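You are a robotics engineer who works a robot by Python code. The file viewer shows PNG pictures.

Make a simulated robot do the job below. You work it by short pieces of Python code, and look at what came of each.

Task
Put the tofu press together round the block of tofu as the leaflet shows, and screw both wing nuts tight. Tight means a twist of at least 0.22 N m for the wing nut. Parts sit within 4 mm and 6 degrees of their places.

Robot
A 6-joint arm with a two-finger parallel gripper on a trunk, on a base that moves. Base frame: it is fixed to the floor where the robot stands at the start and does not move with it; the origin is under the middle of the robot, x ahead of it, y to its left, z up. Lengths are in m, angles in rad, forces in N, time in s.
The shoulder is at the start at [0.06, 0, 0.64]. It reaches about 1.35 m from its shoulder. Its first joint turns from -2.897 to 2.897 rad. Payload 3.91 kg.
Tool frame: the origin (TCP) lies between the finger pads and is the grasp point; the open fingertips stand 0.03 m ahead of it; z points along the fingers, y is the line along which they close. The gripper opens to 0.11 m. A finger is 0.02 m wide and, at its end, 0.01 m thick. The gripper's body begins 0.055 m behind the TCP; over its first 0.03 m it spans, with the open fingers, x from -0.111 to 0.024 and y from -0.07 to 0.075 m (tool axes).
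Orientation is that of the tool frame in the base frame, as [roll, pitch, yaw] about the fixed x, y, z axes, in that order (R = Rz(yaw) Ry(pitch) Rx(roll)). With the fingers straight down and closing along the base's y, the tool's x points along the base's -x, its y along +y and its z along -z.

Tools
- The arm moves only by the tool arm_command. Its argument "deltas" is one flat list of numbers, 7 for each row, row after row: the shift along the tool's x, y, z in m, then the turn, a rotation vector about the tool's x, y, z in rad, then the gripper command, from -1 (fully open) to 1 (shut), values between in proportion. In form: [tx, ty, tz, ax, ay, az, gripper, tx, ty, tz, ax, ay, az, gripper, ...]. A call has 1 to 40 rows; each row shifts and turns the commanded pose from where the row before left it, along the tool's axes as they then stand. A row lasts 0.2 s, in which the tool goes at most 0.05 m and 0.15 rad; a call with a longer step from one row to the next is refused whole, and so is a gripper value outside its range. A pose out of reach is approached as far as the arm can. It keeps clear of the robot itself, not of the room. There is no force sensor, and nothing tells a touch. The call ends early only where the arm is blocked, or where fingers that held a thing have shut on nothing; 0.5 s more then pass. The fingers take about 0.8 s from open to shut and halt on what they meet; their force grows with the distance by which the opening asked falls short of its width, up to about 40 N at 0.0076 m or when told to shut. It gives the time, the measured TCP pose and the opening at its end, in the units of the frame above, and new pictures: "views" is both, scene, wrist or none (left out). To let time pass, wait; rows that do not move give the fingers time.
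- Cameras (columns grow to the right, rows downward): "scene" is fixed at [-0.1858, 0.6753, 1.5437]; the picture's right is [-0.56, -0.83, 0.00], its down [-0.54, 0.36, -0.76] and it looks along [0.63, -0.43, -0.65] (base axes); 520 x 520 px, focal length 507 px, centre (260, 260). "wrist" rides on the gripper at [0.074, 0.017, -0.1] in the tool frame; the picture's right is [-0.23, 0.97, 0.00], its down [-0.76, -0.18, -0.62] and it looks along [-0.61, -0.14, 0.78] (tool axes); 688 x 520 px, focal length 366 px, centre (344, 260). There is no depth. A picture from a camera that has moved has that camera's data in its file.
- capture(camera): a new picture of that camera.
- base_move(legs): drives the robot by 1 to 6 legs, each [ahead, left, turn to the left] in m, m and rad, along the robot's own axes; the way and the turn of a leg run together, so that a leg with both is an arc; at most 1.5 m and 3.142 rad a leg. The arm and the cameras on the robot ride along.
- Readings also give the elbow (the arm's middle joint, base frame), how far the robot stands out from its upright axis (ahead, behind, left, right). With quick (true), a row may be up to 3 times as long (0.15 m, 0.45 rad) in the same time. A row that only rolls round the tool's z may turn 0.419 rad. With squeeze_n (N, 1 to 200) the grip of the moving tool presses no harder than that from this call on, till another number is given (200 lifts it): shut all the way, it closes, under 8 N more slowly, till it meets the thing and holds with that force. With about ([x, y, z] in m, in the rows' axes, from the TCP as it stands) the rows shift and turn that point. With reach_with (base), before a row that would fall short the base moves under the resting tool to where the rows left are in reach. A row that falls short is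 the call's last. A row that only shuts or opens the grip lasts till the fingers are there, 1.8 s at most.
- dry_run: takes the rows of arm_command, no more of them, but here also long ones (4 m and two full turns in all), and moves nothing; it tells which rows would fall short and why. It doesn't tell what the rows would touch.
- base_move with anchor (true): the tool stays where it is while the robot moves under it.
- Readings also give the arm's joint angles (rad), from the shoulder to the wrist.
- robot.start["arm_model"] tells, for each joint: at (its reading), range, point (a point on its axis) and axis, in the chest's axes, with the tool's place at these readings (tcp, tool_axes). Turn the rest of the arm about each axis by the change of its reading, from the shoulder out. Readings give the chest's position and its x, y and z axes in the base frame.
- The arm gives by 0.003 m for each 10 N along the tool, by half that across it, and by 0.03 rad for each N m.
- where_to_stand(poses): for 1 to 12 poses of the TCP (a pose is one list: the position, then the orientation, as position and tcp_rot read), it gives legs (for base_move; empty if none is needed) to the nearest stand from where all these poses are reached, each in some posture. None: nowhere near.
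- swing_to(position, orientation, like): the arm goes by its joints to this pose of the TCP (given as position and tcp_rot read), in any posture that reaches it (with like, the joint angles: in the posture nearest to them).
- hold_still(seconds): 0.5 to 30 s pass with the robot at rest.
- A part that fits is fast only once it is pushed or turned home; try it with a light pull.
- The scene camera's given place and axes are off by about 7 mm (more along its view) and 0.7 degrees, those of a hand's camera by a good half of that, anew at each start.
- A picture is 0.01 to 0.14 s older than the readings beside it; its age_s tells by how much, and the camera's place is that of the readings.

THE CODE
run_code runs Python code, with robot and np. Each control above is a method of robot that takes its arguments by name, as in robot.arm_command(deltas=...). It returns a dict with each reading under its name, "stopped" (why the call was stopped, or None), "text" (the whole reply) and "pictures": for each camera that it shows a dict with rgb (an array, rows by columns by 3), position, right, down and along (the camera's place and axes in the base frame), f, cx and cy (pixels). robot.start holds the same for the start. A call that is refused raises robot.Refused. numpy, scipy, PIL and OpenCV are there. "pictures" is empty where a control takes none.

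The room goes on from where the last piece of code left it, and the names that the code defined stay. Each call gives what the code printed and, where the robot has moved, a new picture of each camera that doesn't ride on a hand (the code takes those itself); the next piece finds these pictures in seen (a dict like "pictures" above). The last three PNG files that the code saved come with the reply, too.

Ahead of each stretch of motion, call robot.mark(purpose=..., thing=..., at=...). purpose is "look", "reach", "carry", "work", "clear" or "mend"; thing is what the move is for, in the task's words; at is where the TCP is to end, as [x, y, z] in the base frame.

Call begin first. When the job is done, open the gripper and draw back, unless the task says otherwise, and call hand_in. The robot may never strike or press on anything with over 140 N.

Request:
begin()

```text
The code runs in /workdir/runs/start0.
clock: 0.0
position: [0.598, -0.2808, 1.0459]
tcp_rot: [3.139, -0.002, -3.141]
gripper_width: 0.1102
joint angles: [0.48, 0.016, 0.0, 1.602, 0.002, 1.524, -0.48]
elbow: [0.1062, -0.0243, 1.2303]
robot x, y, heading: [0.0007, 0.0011, -0.005]
stands out: [0.713, 0.305, 0.305, 0.35]
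chest position: [0.0619, -0.0001, 0.6388]
chest axes: [[1.0, 0.0, -0.0029], [0.0, 1.0, 0.001], [0.0029, -0.001, 1.0]]
at 0 s; pictures: scene
```

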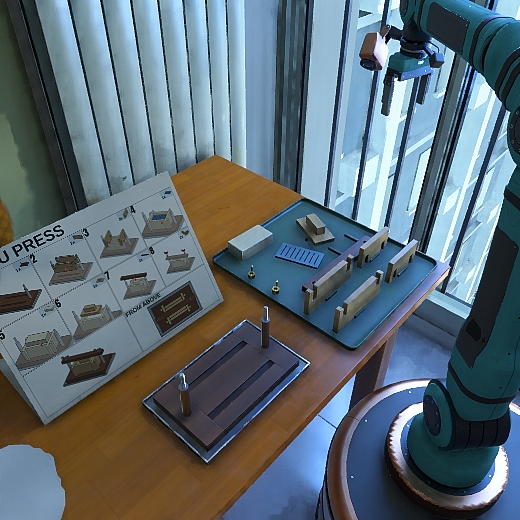

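```python
from PIL import Image
import cv2
print(robot.start.keys())
print(robot.start['text'])
print(robot.start['arm_model'])
s=robot.capture(camera='scene'); w=robot.capture(camera='wrist')
S=s['pictures']['scene']; W=w['pictures']['wrist']
print({k:v for k,v in S.items() if k!='rgb'})
print({k:v for k,v in W.items() if k!='rgb'})
def crop(p,box,k,name):
    im=Image.fromarray(p['rgb'] if isinstance(p,dict) else p).crop(box); im=im.resize((int(im.width*k),int(im.height*k)),Image.LANCZOS); im.save(name)
crop(S,(0,160,240,430),4,'a.png'); crop(S,(200,180,460,370),4,'b.png')
Image.fromarray(W['rgb']).save('c.png')
```

```text
dict_keys(['stopped', 'text', 'clock', 'position', 'tcp_rot', 'gripper_width', 'joint angles', 'elbow', 'robot x, y, heading', 'stands out', 'chest position', 'chest axes', 'pictures', 'arm_model'])
clock: 0.0
position: [0.598, -0.2808, 1.0459]
tcp_rot: [3.139, -0.002, -3.141]
gripper_width: 0.1102
joint angles: [0.48, 0.016, 0.0, 1.602, 0.002, 1.524, -0.48]
elbow: [0.1062, -0.0243, 1.2303]
robot x, y, heading: [0.0007, 0.0011, -0.005]
stands out: [0.713, 0.305, 0.305, 0.35]
chest position: [0.0619, -0.0001, 0.6388]
chest axes: [[1.0, 0.0, -0.0029], [0.0, 1.0, 0.001], [0.0029, -0.001, 1.0]]
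{'at': [0.48031, 0.01501, 0.0, 1.60186, 0.00105, 1.52315, -0.48049], 'range': [[-2.86234, 2.86234], [-1.46608, 2.05949], [0.0, 0.0], [0.03491, 2.56563], [-2.86234, 2.86234], [-2.00713, 2.00713], [-3.00197, 3.00197]], 'point': [[-0.0014, 0.0005, -0.1493], [-0.0018, 0.0006, 0.0007], [0.0, -0.0004, 0.1785], [0.0453, -0.0242, 0.5929], [0.2022, -0.106, 0.6316], [0.5319, -0.2778, 0.6156], [0.5323, -0.2778, 0.5456]], 'axis': [[0.0029, -0.001, -1.0], [0.4621, 0.8869, 0.0004], [0.0, 0.0, 0.0], [0.4621, 0.8869, 0.0004], [0.886, -0.4616, -0.043], [0.4621, 0.8868, 0.0014], [0.0048, -0.0009, -1.0]], 'slides': [False, False, False, False, False, False, False], 'tcp': [0.5329, -0.2779, 0.4106], 'tool_axes': [[-1.0, -0.0001, -0.0048], [-0.0001, 1.0, -0.0009], [0.0048, -0.0009, -1.0]]}
{'position': array([-0.1858,  0.6753,  1.5437]), 'right': array([-0.5594, -0.8289,  0.    ]), 'down': array([-0.5386,  0.3635, -0.7601]), 'along': array([ 0.6301, -0.4252, -0.6498]), 'f': 506.6, 'cx': 260.0, 'cy': 260.0, 'age_s': 0.074}
{'position': array([ 0.5245, -0.2638,  1.1459]), 'right': array([0.2279, 0.9737, 0.0025]), 'down': array([ 0.7611, -0.1797,  0.6232]), 'along': array([ 0.6072, -0.1402, -0.7821]), 'f': 365.5, 'cx': 344.0, 'cy': 260.0, 'age_s': 0.033}
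at 0 s; pictures: a.png, b.png, c.png
```

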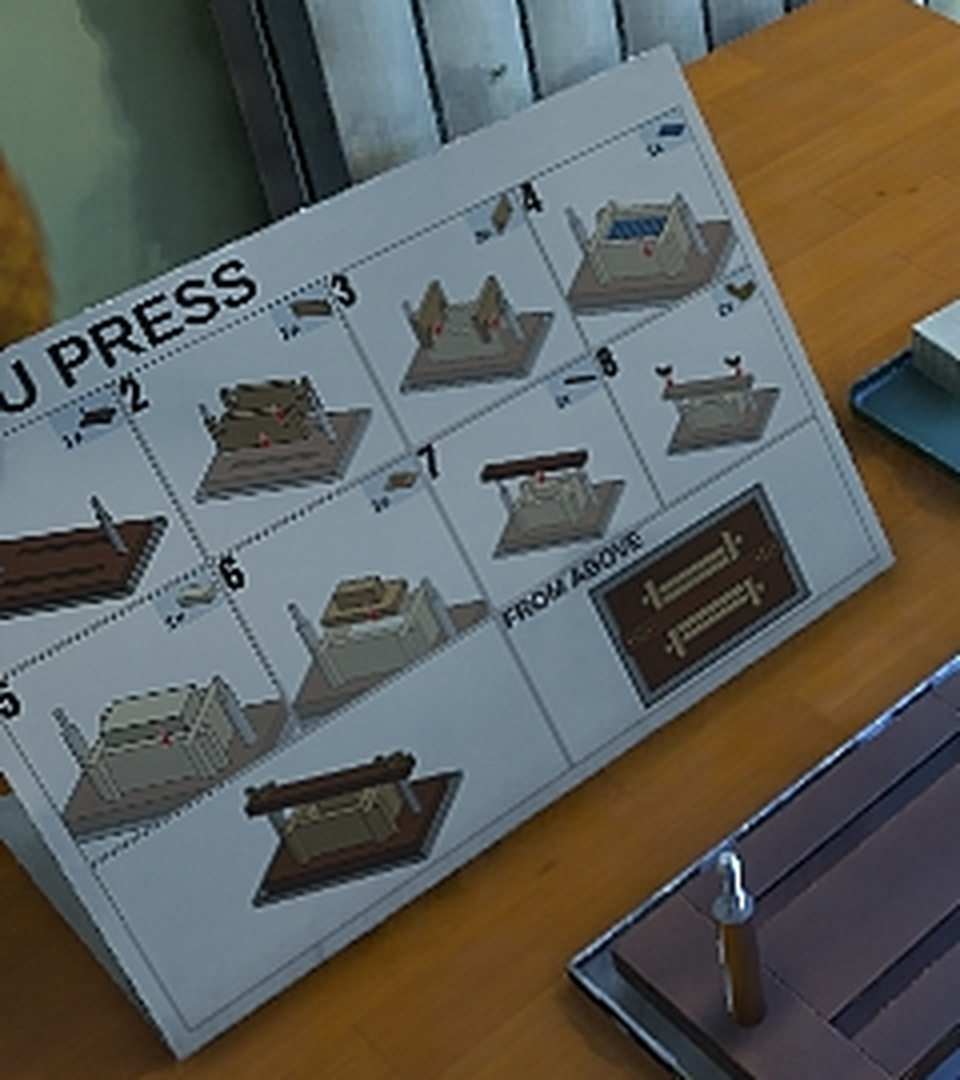

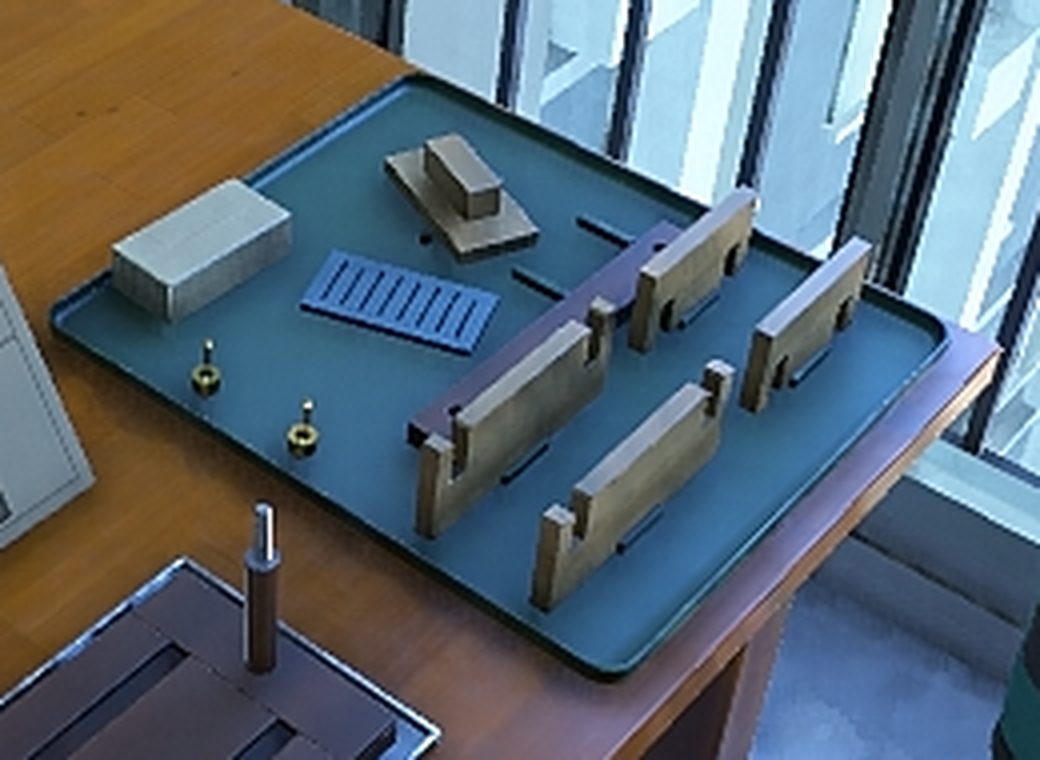

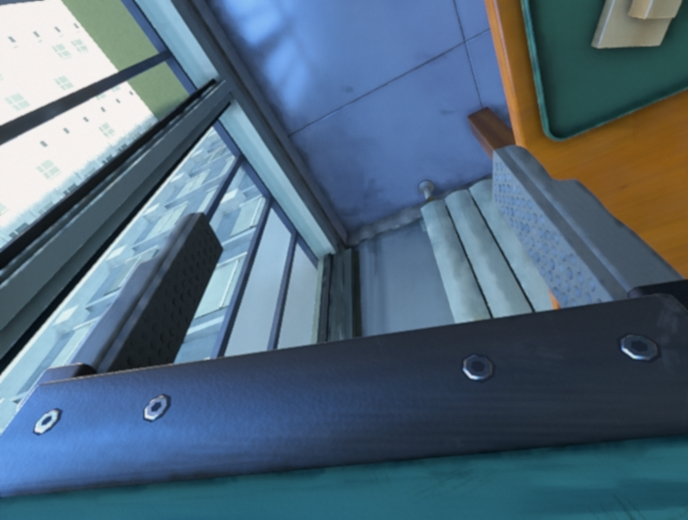

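```python
from scipy.spatial.transform import Rotation as Rot
def avg(cam,n=8):
    ps=[robot.capture(camera=cam)['pictures'][cam] for i in range(n)]
    p=dict(ps[-1]); p['rgb']=np.mean([q['rgb'].astype(float) for q in ps],0).round().astype(np.uint8); return p
def ray(p,u,v):
    d=np.array(p['along'])+(u-p['cx'])/p['f']*np.array(p['right'])+(v-p['cy'])/p['f']*np.array(p['down']); return d/np.linalg.norm(d)
def onz(p,u,v,z):
    d=ray(p,u,v); return p['position']+d*(z-p['position'][2])/d[2]
def proj(p,X):
    d=np.array(X)-p['position']; z=d@p['along']; return np.stack([p['cx']+p['f']*(d@p['right'])/z,p['cy']+p['f']*(d@p['down'])/z],-1)
def tri(obs):
    A=np.zeros((3,3));b=np.zeros(3)
    for p,u,v in obs:
        d=ray(p,u,v);M=np.eye(3)-np.outer(d,d);A+=M;b+=M@p['position']
    X=np.linalg.solve(A,b); return X,[np.round(proj(p,X)-[u,v],1) for p,u,v in obs]
np.set_printoptions(precision=4,suppress=True,linewidth=150)
S0=avg('scene',12); W0=avg('wrist',4)
print(tri([(S0,303,198),(W0,551,139)]))
print(tri([(S0,216,155),(W0,527,195)]))
print(tri([(S0,296,220),(W0,593,43)]))
crop(S0,(130,290,330,470),5,'a.png'); crop(S0,(290,210,430,345),8,'b.png'); crop(S0,(215,200,345,305),8,'c.png')
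```

```text
(array([ 0.7157, -0.0795,  0.7648]), [array([1.1, 1. ]), array([2. , 3.3])])
(array([ 0.9066, -0.0103,  0.7468]), [array([29.5, 26.6]), array([56.2, 62.5])])
(array([ 0.6531, -0.0263,  0.7379]), [array([6.1, 4.6]), array([11.7, 17. ])])
at 0 s; pictures: a.png, b.png, c.png
```

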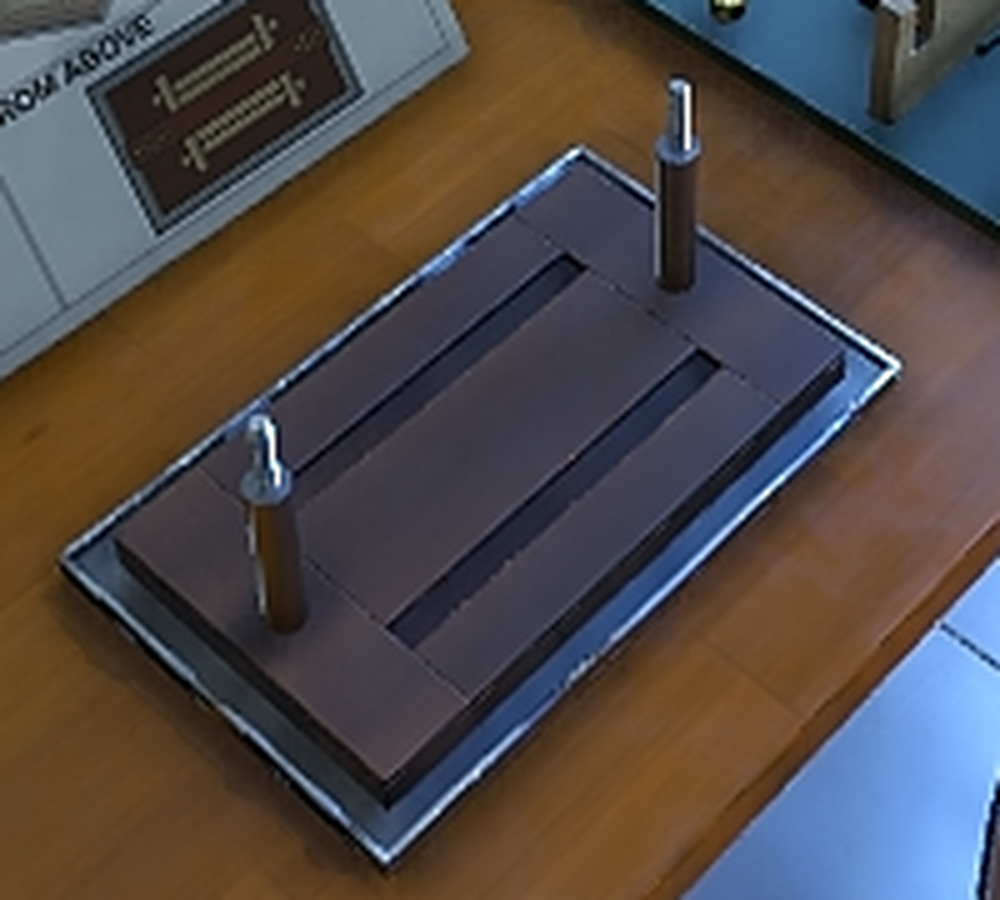

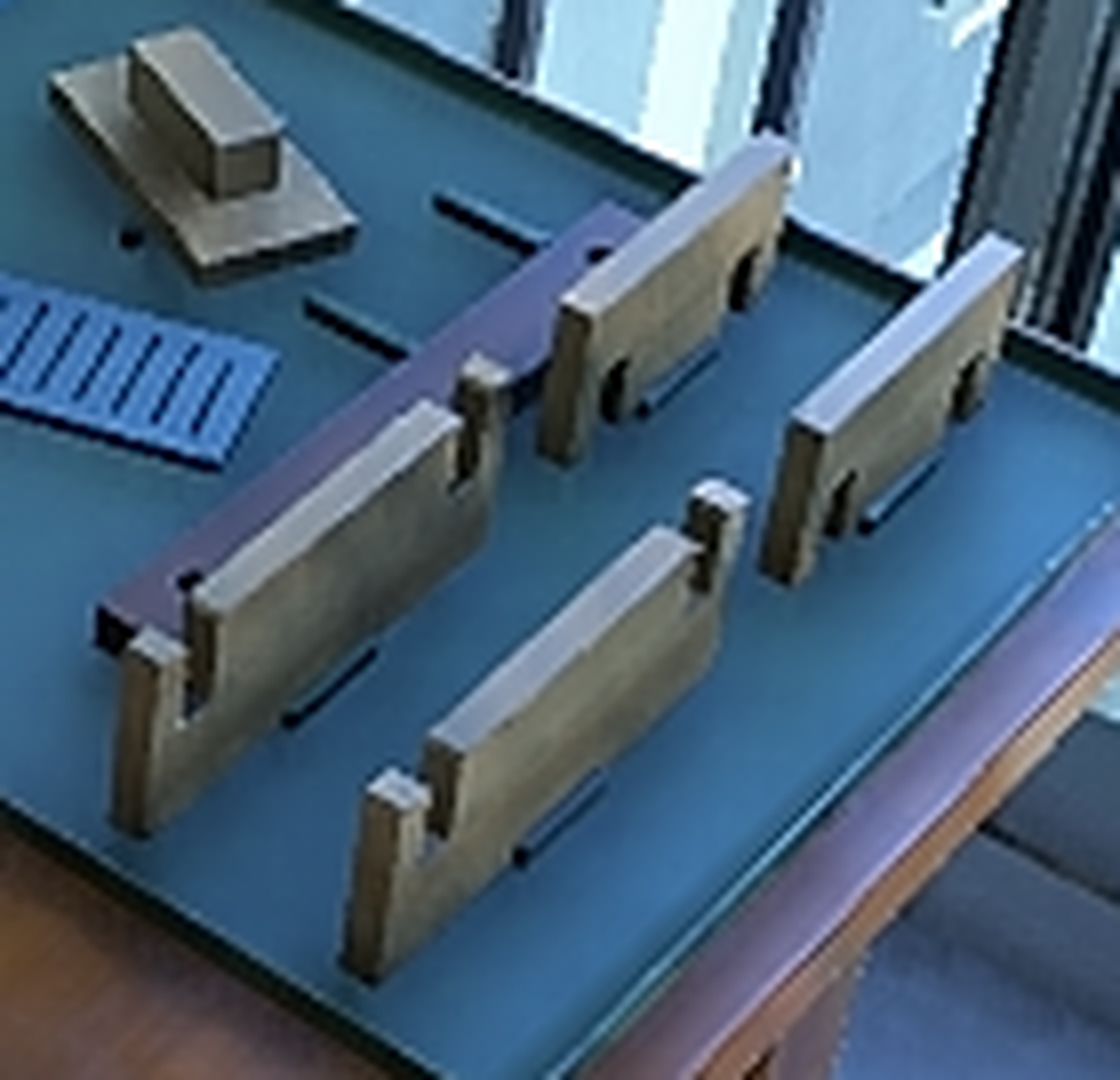

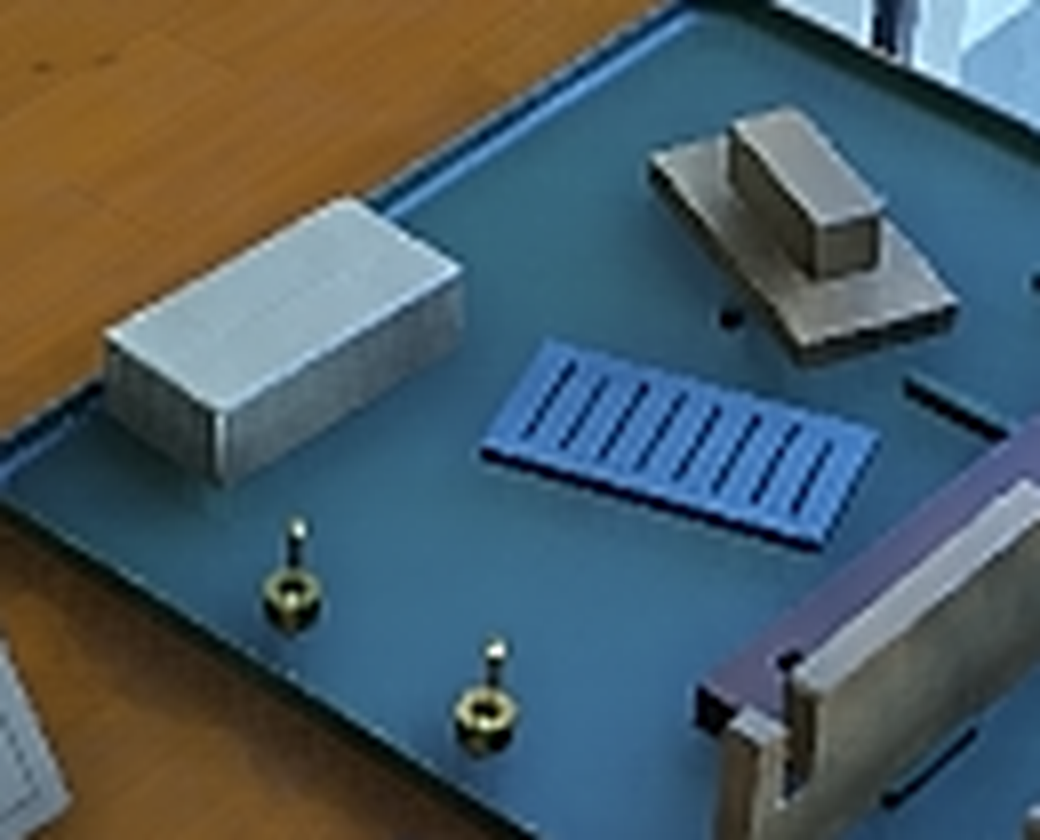

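```python
def topview(p,z,x0,x1,y0,y1,res,name=None,grid=0.05):
    # up = +x, left = +y
    xs=np.arange(x1,x0,-res); ys=np.arange(y1,y0,-res)
    Y,X=np.meshgrid(ys,xs); P=np.stack([X,Y,np.full_like(X,z)],-1); uv=proj(p,P).astype(np.float32)
    im=cv2.remap(p['rgb'],uv[...,0]-0.5,uv[...,1]-0.5,cv2.INTER_CUBIC).copy()
    if grid:
        ov=im.copy()
        for x in np.arange(np.ceil(x0/grid)*grid,x1,grid):
            r=int(round((x1-x)/res)); cv2.line(ov,(0,r),(im.shape[1],r),(255,255,0),1); cv2.putText(im,'%.3f'%x,(0,r-2),0,0.4,(255,255,0),1);cv2.putText(ov,'%.3f'%x,(0,r-2),0,0.4,(255,255,0),1)
        for y in np.arange(np.ceil(y0/grid)*grid,y1,grid):
            c=int(round((y1-y)/res)); cv2.line(ov,(c,0),(c,im.shape[0]),(255,255,0),1); cv2.putText(im,'%.3f'%y,(c+2,10),0,0.4,(255,255,0),1);cv2.putText(ov,'%.3f'%y,(c+2,10),0,0.4,(255,255,0),1)
        im=cv2.addWeighted(im,0.7,ov,0.3,0)
    if name: Image.fromarray(im).save(name)
    return im
topview(S0,0.76,0.2,0.95,-0.2,0.85,0.001,'a.png')
src=np.float32([[-60,262],[167,171],[223,301],[45,425]])
# leaflet: top-left corner from edge lines
def inter(a,b,c,d):
    l1=np.cross([*a,1],[*b,1]);l2=np.cross([*c,1],[*d,1]);p=np.cross(l1,l2);return p[:2]/p[2]
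src[0]=inter((167,171),(0,247.5),(45,425),(0,355))
H=cv2.getPerspectiveTransform(src,np.float32([[0,0],[1400,0],[1400,1000],[0,1000]]))
Image.fromarray(cv2.warpPerspective(S0['rgb'],H,(1400,1000),flags=cv2.INTER_LANCZOS4)).point(lambda v:min(255,v*1.6)).save('b.png')
```

```text
at 0 s; pictures: a.png, b.png
```

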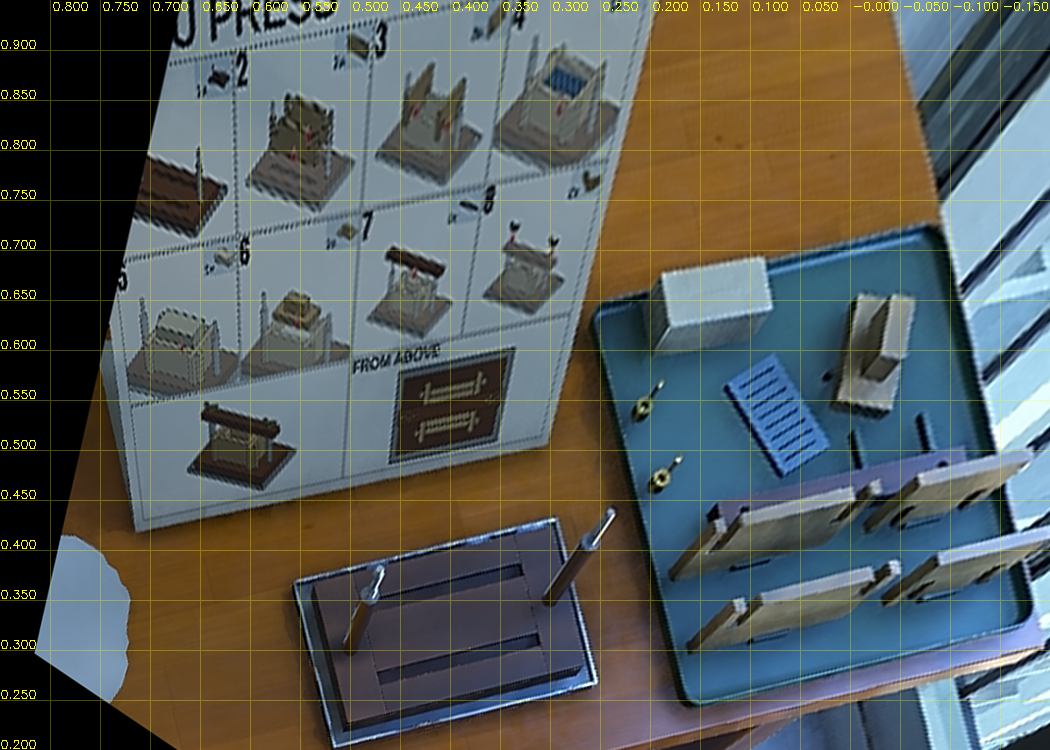

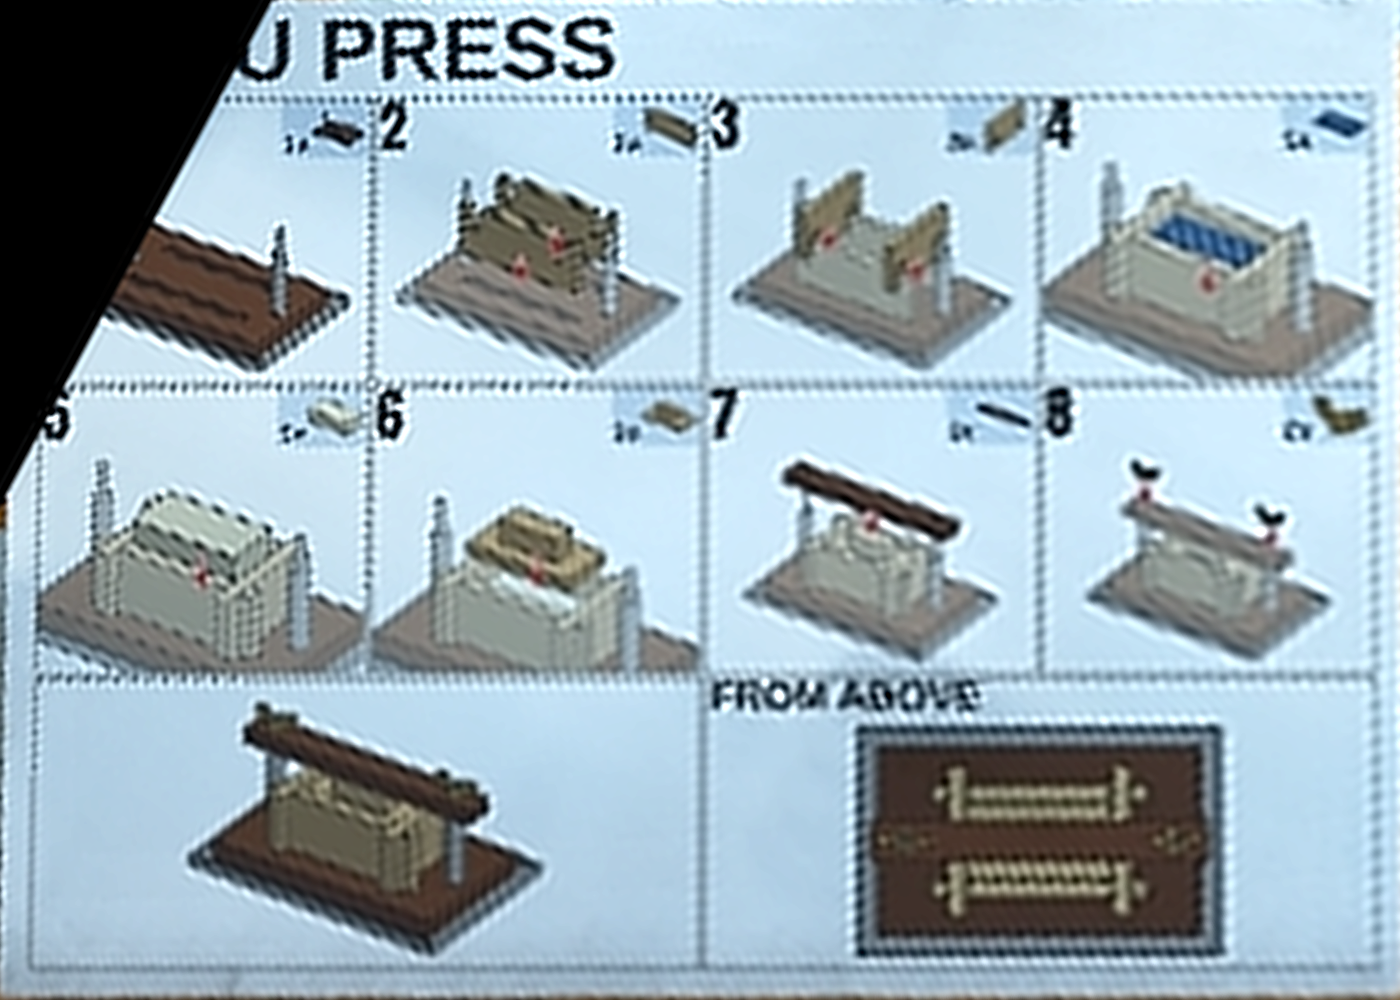

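```python
from scipy.spatial.transform import Slerp
import pickle
def Rh(h):
    h=np.radians(h); x=np.array([np.cos(h),np.sin(h),0]); z=np.array([0,0,-1.]); return np.stack([x,np.cross(z,x),z],1)
def Rrpy(r): return Rot.from_euler('xyz',r).as_matrix()
def gw(w): return float(np.clip(1-2*w/0.11,-1,1))
class St: pass
C=St(); C.p=np.array(robot.start['position'],float); C.R=Rrpy(robot.start['tcp_rot']); C.g=-1.
LOG=[]; PICS={}
def rows_from(poses,gs):
    p,R=C.p.copy(),C.R.copy(); rows=[]
    for (q,Q),g in zip(poses,gs):
        rows.append([*(R.T@(q-p)),*Rot.from_matrix(R.T@Q).as_rotvec(),g]); p,R=q,Q
    return rows
def seg(p0,R0,p1,R1,v=0.04,w=0.14,n=None):
    rv=Rot.from_matrix(R0.T@R1).as_rotvec()
    if n is None: n=max(1,int(np.ceil(max(np.linalg.norm(p1-p0)/v,np.linalg.norm(rv)/w)-1e-6)))
    return [(p0+(p1-p0)*(i+1)/n,R0@Rot.from_rotvec(rv*(i+1)/n).as_matrix()) for i in range(n)]
def report(r):
    Rm=Rrpy(r['tcp_rot'])
    print('t',r['clock'],'cmd',C.p,'meas-cmd mm',np.round((np.array(r['position'])-C.p)*1e3,1),'rot mrad',np.round(Rot.from_matrix(Rm@C.R.T).as_rotvec()*1e3,1),'w',r['gripper_width'],'q',r['joint angles'],'stop',r['stopped'])
def send(poses,gs,name=None,**kw):
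    rows=rows_from(poses,gs)
    r=robot.arm_command(deltas=[float(x) for row in rows for x in row],**kw)
    C.p,C.R,C.g=poses[-1][0].copy(),poses[-1][1].copy(),gs[-1]; C.r=r
    LOG.append((C.p.copy(),C.R.copy(),{k:v for k,v in r.items() if k!='pictures'})); report(r)
    if r['stopped']: print(r['text'])
    if name: snap(name)
    return r
def snap(name,n=4):
    robot.capture(camera='wrist')
    p=avg('wrist',n); p['cp']=C.p.copy(); p['cR']=C.R.copy(); p['mp']=np.array(C.r['position']); p['mR']=Rrpy(C.r['tcp_rot']); p['q']=C.r['joint angles']; p['w']=C.r['gripper_width']
    PICS[name]=p; return p
def go(wps,name=None,**kw):
    # wps: list of (pos, heading or R or None, grip or None, speed)
    p,R,g=C.p,C.R,C.g; poses=[];gs=[]
    for wp in wps:
        q=np.array(wp[0],float) if wp[0] is not None else p; Q=wp[1] if len(wp)>1 else None
        Q=R if Q is None else (Rh(Q) if np.isscalar(Q) else Q)
        g1=wp[2] if len(wp)>2 and wp[2] is not None else g; v=wp[3] if len(wp)>3 else 0.04
        s=seg(p,R,q,Q,v); poses+=s; gs+=[g1]*len(s); p,R,g=q,Q,g1
    return send(poses,gs,name,**kw)
def show(name,f,k=1.5,box=(0,0,688,520)): crop(PICS[name],box,k,f)
C.r=robot.start; snap('w0')
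for nm,uv,z in [('LWfar',(290+330/8,210+505/8),0.825),('LWnear',(290+565/8,210+640/8),0.825),('EWfar',(290+675/8,210+222/8),0.82),('EWnear',(290+908/8,210+335/8),0.82)]: print(nm,onz(S0,*uv,z))
robot.mark(purpose='reach',thing='first long wall',at=[0.39,0.10,0.83])
go([((0.50,-0.16,1.01),225,gw(0.08))],'w1'); show('w1','a.png')
go([((0.44,-0.06,0.98),260,gw(0.07))],'w2'); show('w2','b.png')
```

```text
LWfar [0.3912 0.1038 0.825 ]
LWnear [0.318  0.0874 0.825 ]
EWfar [ 0.4335 -0.0624  0.82  ]
EWnear [ 0.3593 -0.0804  0.82  ]
t 2.6 cmd [ 0.5  -0.16  1.01] meas-cmd mm [-0.3  1.1  2.7] rot mrad [ 1.1 -0.3  0.2] w 0.0799 q [0.347, -0.22, 0.0, 1.894, 0.002, 1.466, -1.131] stop None
t 4.4 cmd [ 0.44 -0.06  0.98] meas-cmd mm [0.5 2.8 1.6] rot mrad [-2.8 -4.2  0.3] w 0.0698 q [0.15, -0.363, 0.0, 2.061, -0.002, 1.438, -1.546] stop None
at 4 s; pictures: scene, a.png, b.png
```

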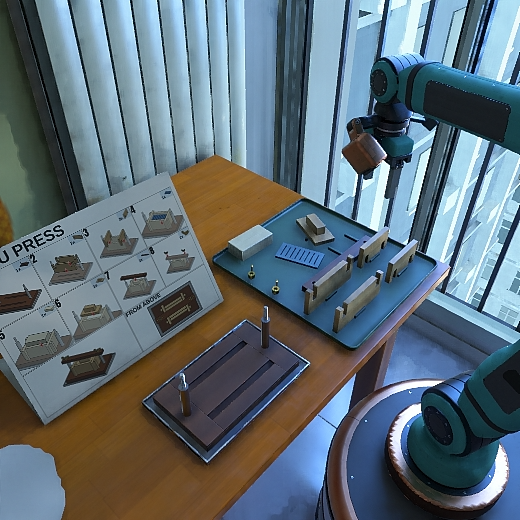

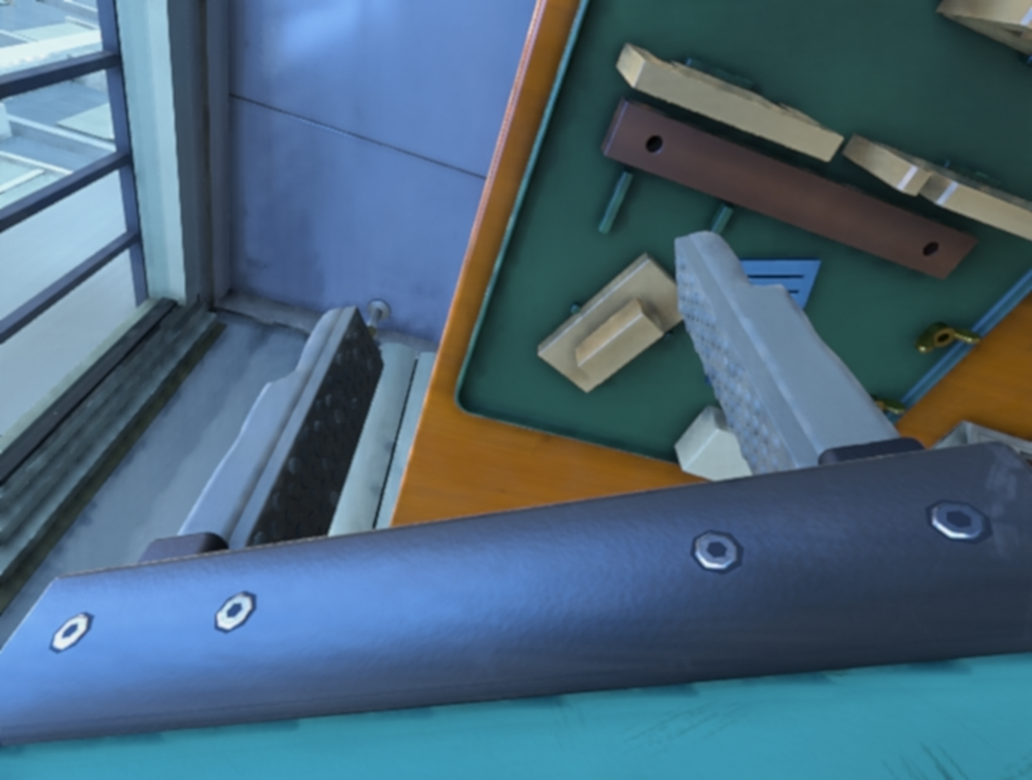

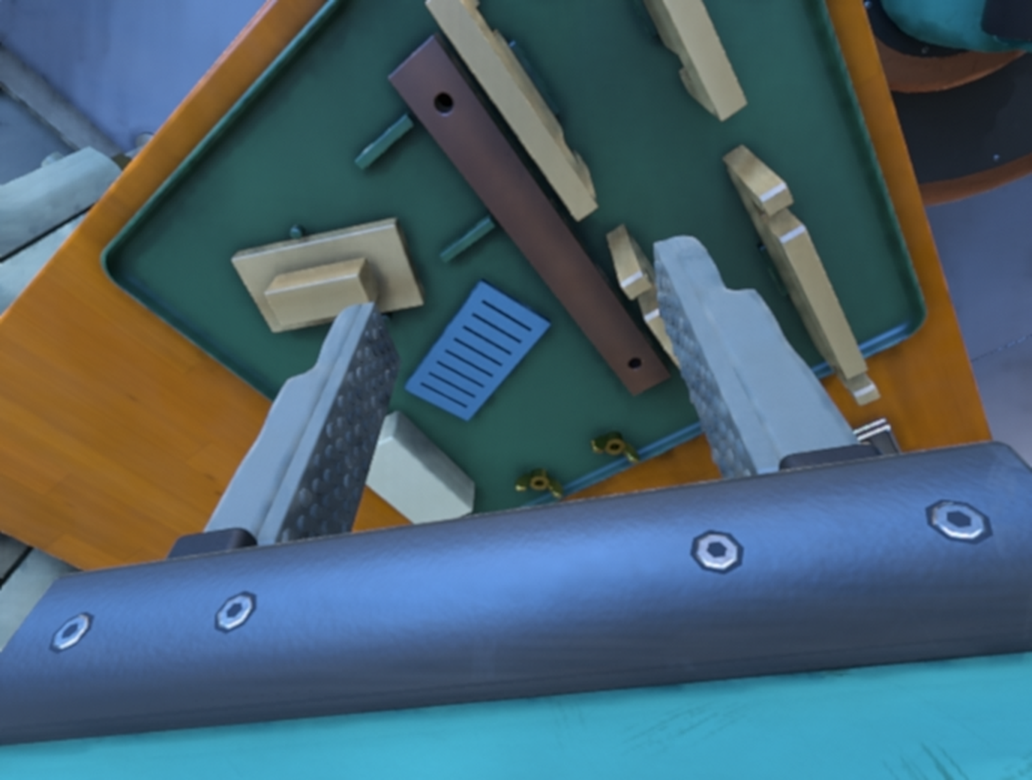

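```python
w1,w2=PICS['w1'],PICS['w2']
for nm,a,b in [('hole1',(654,144),(443.5,102)),('hole2',(931,248.5),(634.5,363)),('barc1',(602,151),(388,77)),('barc2',(944,279),(633,395)),('mat',(821,260),(550,323)),('EW',(829,162),(578,221)),('lid',(538,352),(232,259)),('LW',(915,195),(632,299))]:
    print(nm,tri([(w1,a[0]/1.5,a[1]/1.5),(w2,b[0]/1.5,b[1]/1.5)]))
show('w1','a.png',3.5,(340,0,688,300)); show('w2','b.png',3.5,(250,0,620,350))
for k in ['w0','w1','w2']:
    p=PICS[k]; print(p['mR'].T@(p['position']-p['mp']), p['mR'].T@p['right'],p['mR'].T@p['along'])
```

```text
hole1 (array([ 0.465 , -0.0903,  0.7884]), [array([ 0.1, -0.3]), array([-0.2,  0.2])])
hole2 (array([0.4215, 0.0861, 0.801 ]), [array([ 0.1, -0.5]), array([-0.3,  0.4])])
barc1 (array([ 0.4854, -0.1099,  0.7797]), [array([-0.1,  1. ]), array([ 0.6, -1. ])])
barc2 (array([0.4293, 0.1083, 0.8042]), [array([ 0.1, -0.7]), array([-0.4,  0.5])])
mat (array([0.4624, 0.0465, 0.787 ]), [array([ 0.1, -0.5]), array([-0.3,  0.4])])
EW (array([ 0.4223, -0.0278,  0.8341]), [array([ 0.1, -0.3]), array([-0.2,  0.2])])
lid (array([ 0.6237, -0.0632,  0.7757]), [array([0., 0.]), array([ 0. , -0.1])])
LW (array([0.4104, 0.0186, 0.8388]), [array([ 0.1, -0.4]), array([-0.2,  0.3])])
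[ 0.0737  0.0173 -0.0998] [-0.2285  0.9736 -0.0004] [-0.6087 -0.1426  0.7805]
[ 0.0743  0.0172 -0.0995] [-0.2295  0.9733  0.0003] [-0.606  -0.1431  0.7824]
[ 0.0746  0.0179 -0.0995] [-0.2268  0.974   0.0003] [-0.6065 -0.1415  0.7824]
at 4 s; pictures: a.png, b.png
```

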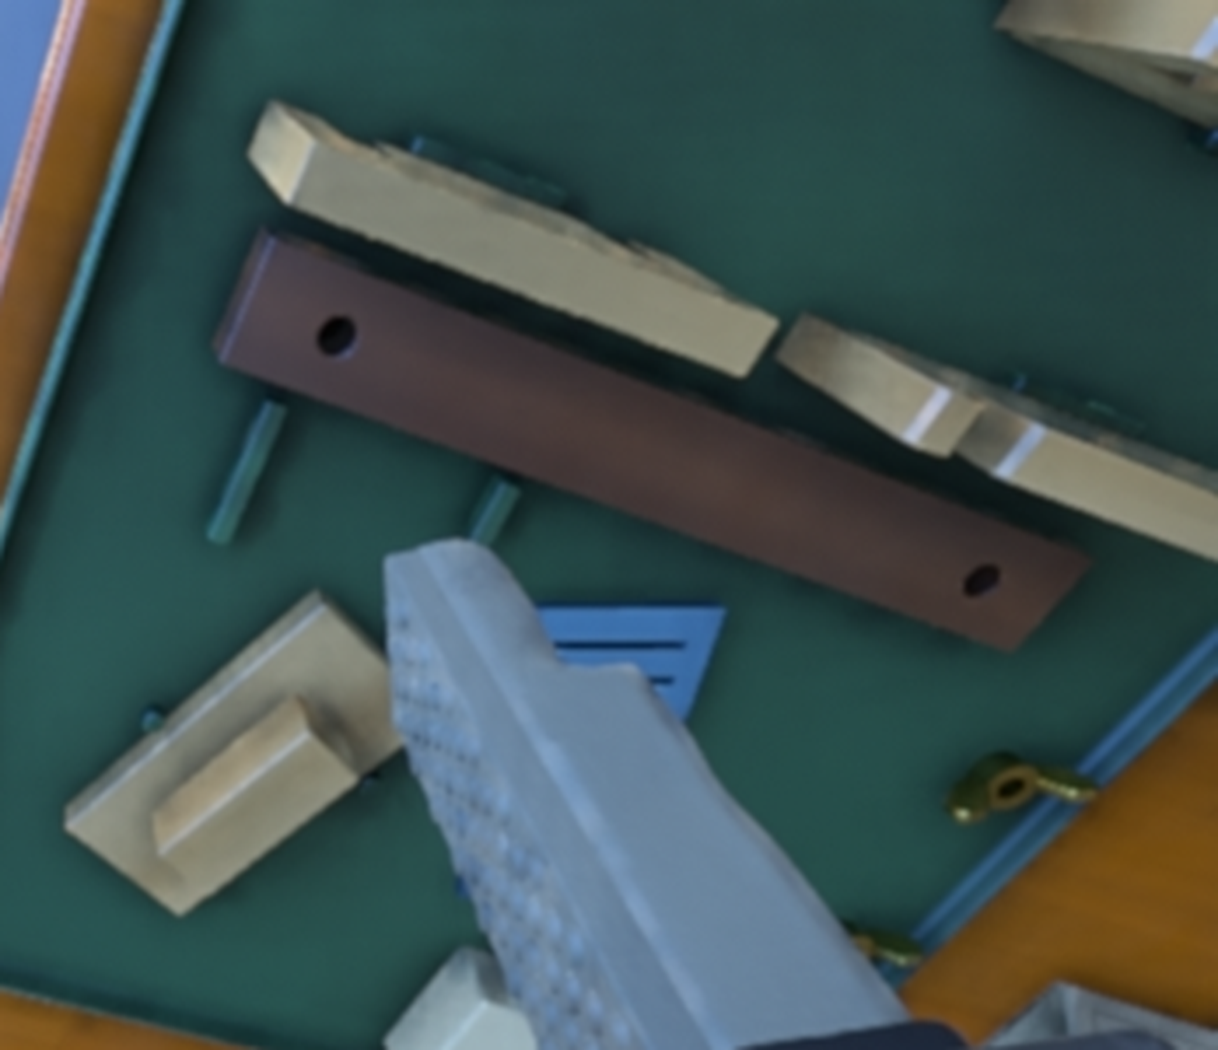

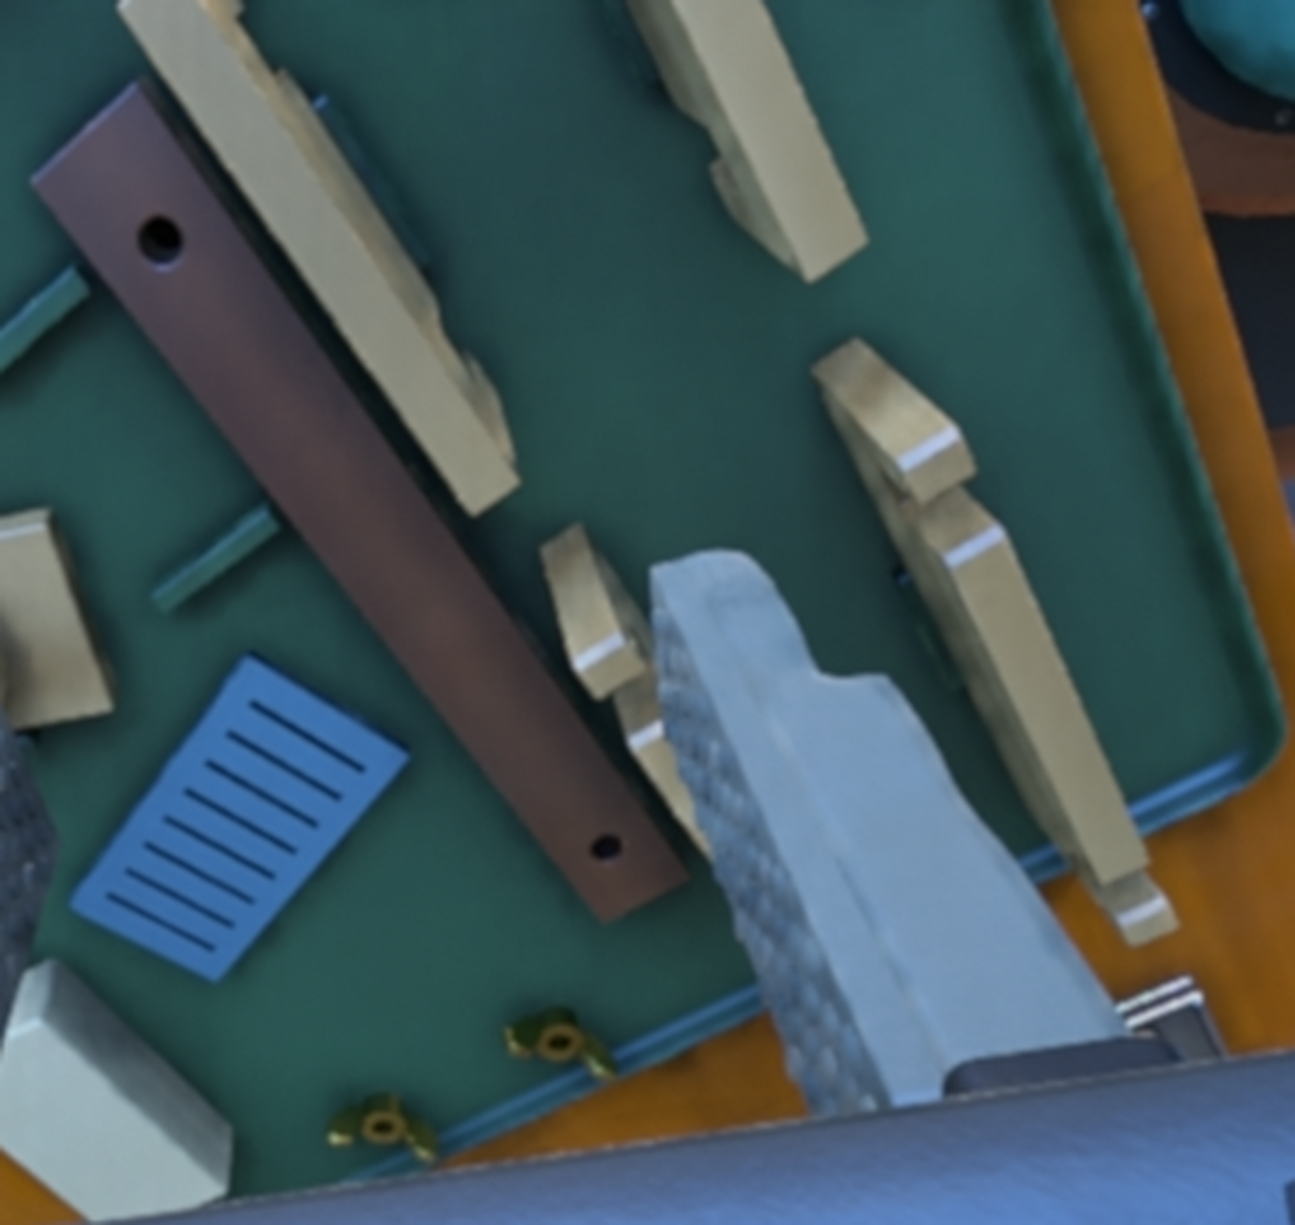

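```python
r=robot.capture(camera='wrist'); print(r['text'])
go([((0.412,0.025,0.945),283,gw(0.06))],'w3'); show('w3','a.png',2,(0,0,688,400))
go([((0.391,0.104,0.90),283,gw(0.045))],'w4'); show('w4','b.png',2,(0,0,688,400))
r=robot.capture(camera='wrist'); print(r['text'])
```

```text
taken
t 6.1 cmd [0.412 0.025 0.945] meas-cmd mm [-0.4  3.3  2.6] rot mrad [ 0.6 -2.5  0.9] w 0.0601 q [-0.08, -0.414, 0.0, 2.157, 0.0, 1.395, -1.717] stop None
t 7.3 cmd [0.391 0.104 0.9  ] meas-cmd mm [0.6 1.1 1. ] rot mrad [-3.8 -1.5 -1.1] w 0.0448 q [-0.309, -0.408, 0.0, 2.239, -0.003, 1.311, -1.489] stop None
taken
at 7 s; pictures: scene, a.png, b.png
```

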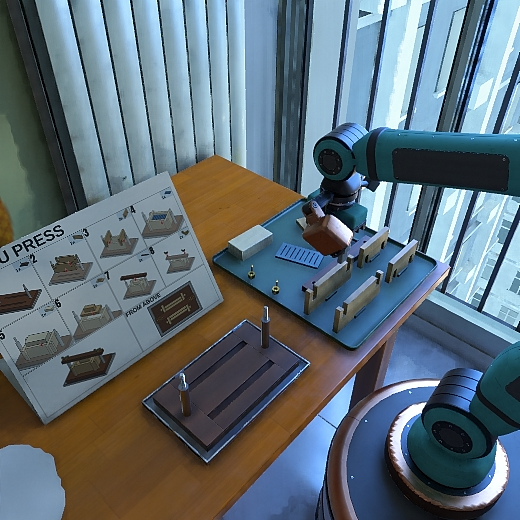

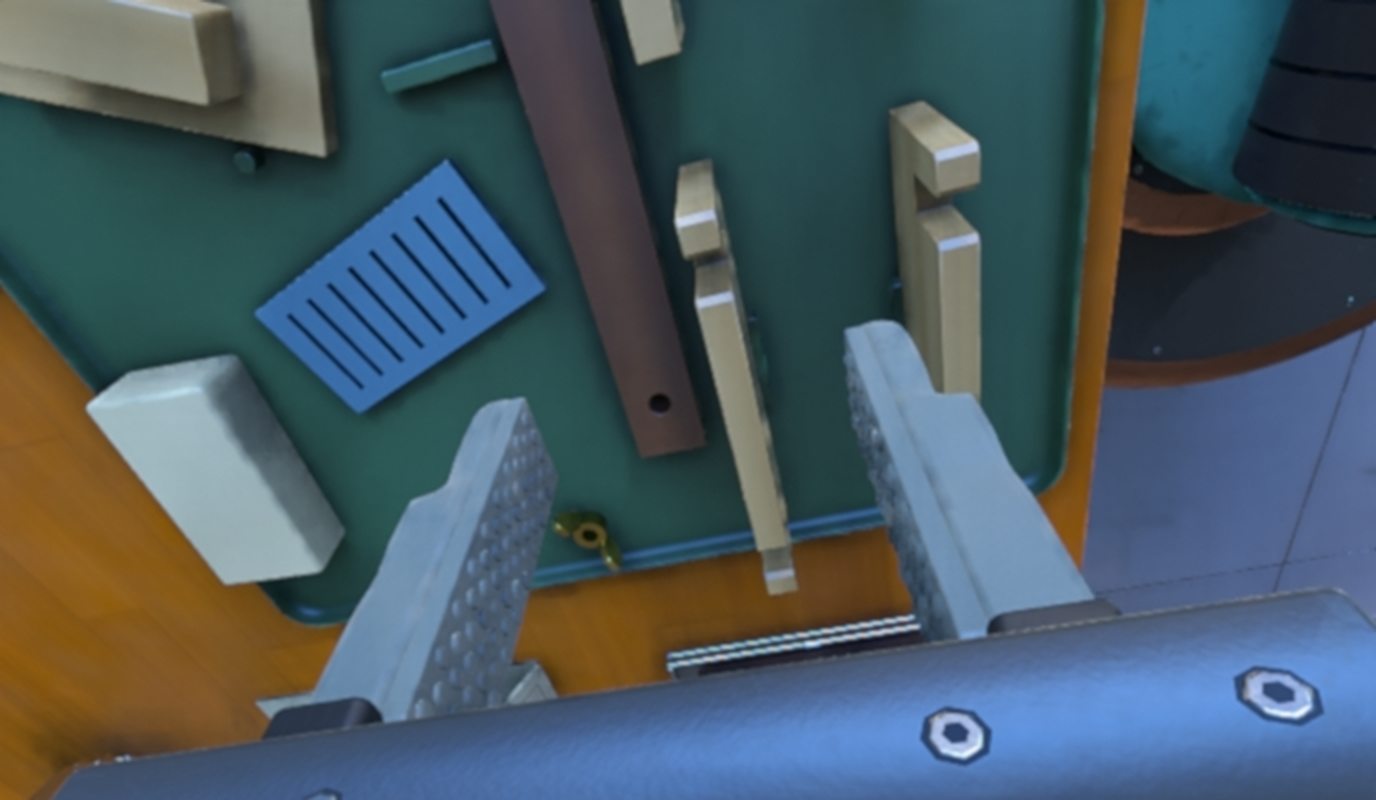

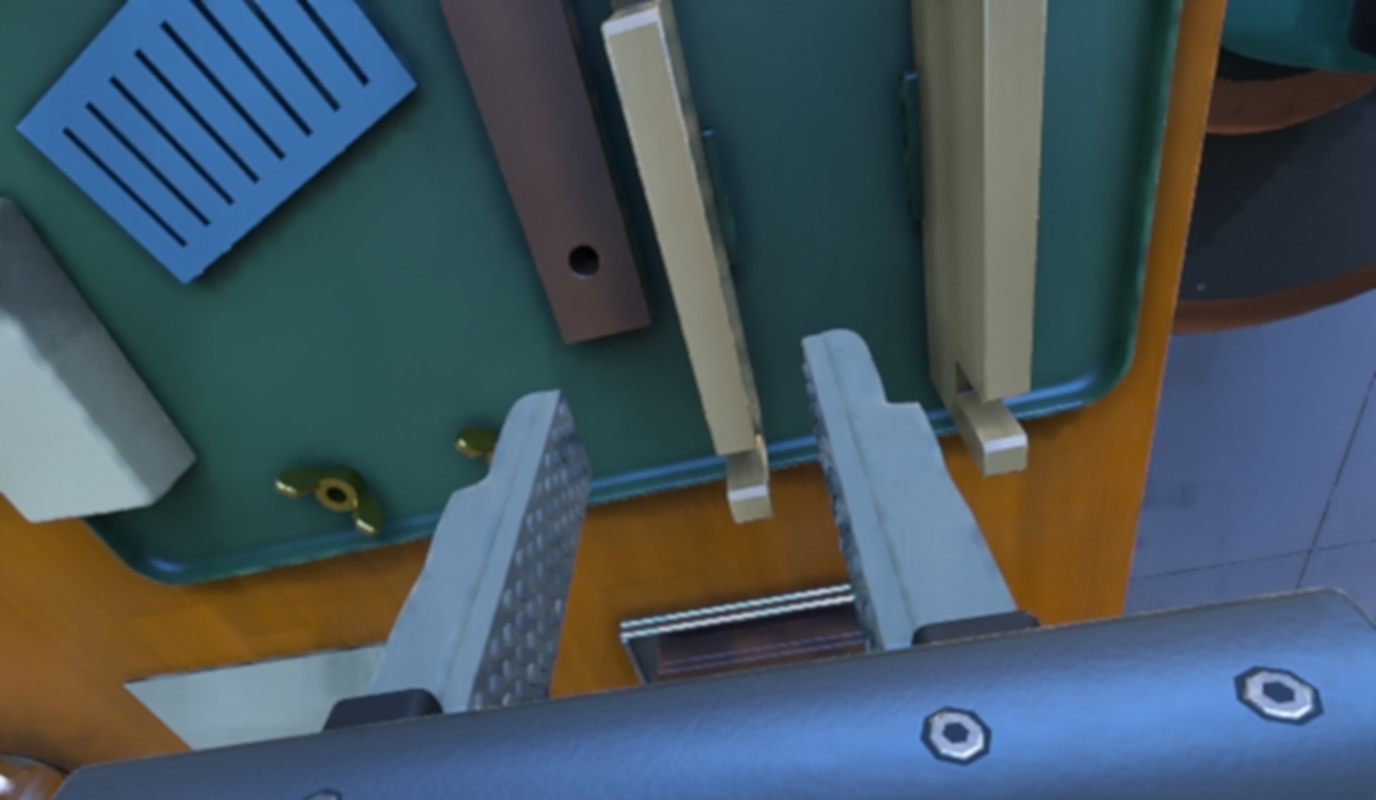

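```python
from scipy.ndimage import map_coordinates, gaussian_filter, gaussian_filter1d
def lin(p):
    if 'lin' not in p: p['lin']=p['rgb'].astype(float)
    return p['lin']
def edge_at(p,pts,nrm,rad=3,half=1.5,minc=3):
    im=lin(p); out=[]; ts=np.arange(-rad-1,rad+1.01,0.2)
    for c,n in zip(pts,nrm):
        t=np.array([-n[1],n[0]]); ss=np.arange(-half,half+.01,0.75)
        P=c+ts[:,None,None]*n+ss[None,:,None]*t
        if P[...,0].min()<1 or P[...,1].min()<1 or P[...,0].max()>im.shape[1]-1 or P[...,1].max()>im.shape[0]-1: continue
        pr=np.stack([map_coordinates(im[...,k],[P[...,1]-.5,P[...,0]-.5],order=1).mean(1) for k in range(3)],1)
        g=np.linalg.norm(gaussian_filter1d(pr,2.5,axis=0,order=1,mode='nearest'),axis=1)/0.2
        i=5+np.argmax(g[5:-5])
        if i==5 or i==len(g)-6 or g[i]<minc: continue
        d=0.5*(g[i-1]-g[i+1])/(g[i-1]-2*g[i]+g[i+1]); out.append(c+(ts[i]+0.2*d)*n)
    return np.array(out).reshape(-1,2)
def edge2d(p,a,b,rad=3,step=4):
    a=np.array(a,float);b=np.array(b,float);L=np.linalg.norm(b-a);t=(b-a)/L;n=np.array([-t[1],t[0]]);N=max(3,int(L/step))
    pts=a+np.linspace(0,L,N)[:,None]*t; return edge_at(p,pts,[n]*N,rad)
def curv(p,a,b,rad=5):
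    e=edge2d(p,a,b,rad); a=np.array(a);b=np.array(b);L=np.linalg.norm(b-a);t=(b-a)/L;n=np.array([-t[1],t[0]]); s=(e-a)@t/L*2-1;d=(e-a)@n
    c=np.polyfit(s,d,2); k=abs(d-np.polyval(c,s))<1; c=np.polyfit(s[k],d[k],2); print(c,np.std(d[k]-np.polyval(c,s[k])),k.sum(),len(k))
curv(PICS['w4'],(612,3),(560,300)); curv(PICS['w3'],(573,3),(542,280)); curv(PICS['w0'],(5,496),(683,435));curv(PICS['w2'],(5,207),(176,3))
curv(S0,(190,519),(445,268),3)
ims=[Image.fromarray(PICS[k]['rgb']).crop(b).resize((400,560),Image.LANCZOS) for k,b in [('w0',(180,200,230,270)),('w2',(225,190,275,260)),('w4',(255,185,305,255)),('w0',(480,135,530,205)),('w2',(425,150,475,220)),('w4',(390,155,440,225))]]
M=Image.new('RGB',(1200,1120))
for i,im in enumerate(ims): M.paste(im,(400*(i%3),560*(i//3)))
M.save('a.png')
```

```text
[ 0.2371 -0.1035 -1.7942] 0.3648269079378252 73 74
[ 1.4767  0.7347 -0.2704] 0.31954777983902505 68 68
[-3.3915  2.5562  0.6471] 0.3642582013429482 101 157
[ 3.5989  2.3434 -0.1534] 0.5271824475326836 49 63
[1.7272 1.1809 0.047 ] 0.5469650428594907 24 37
at 7 s; pictures: a.png
```

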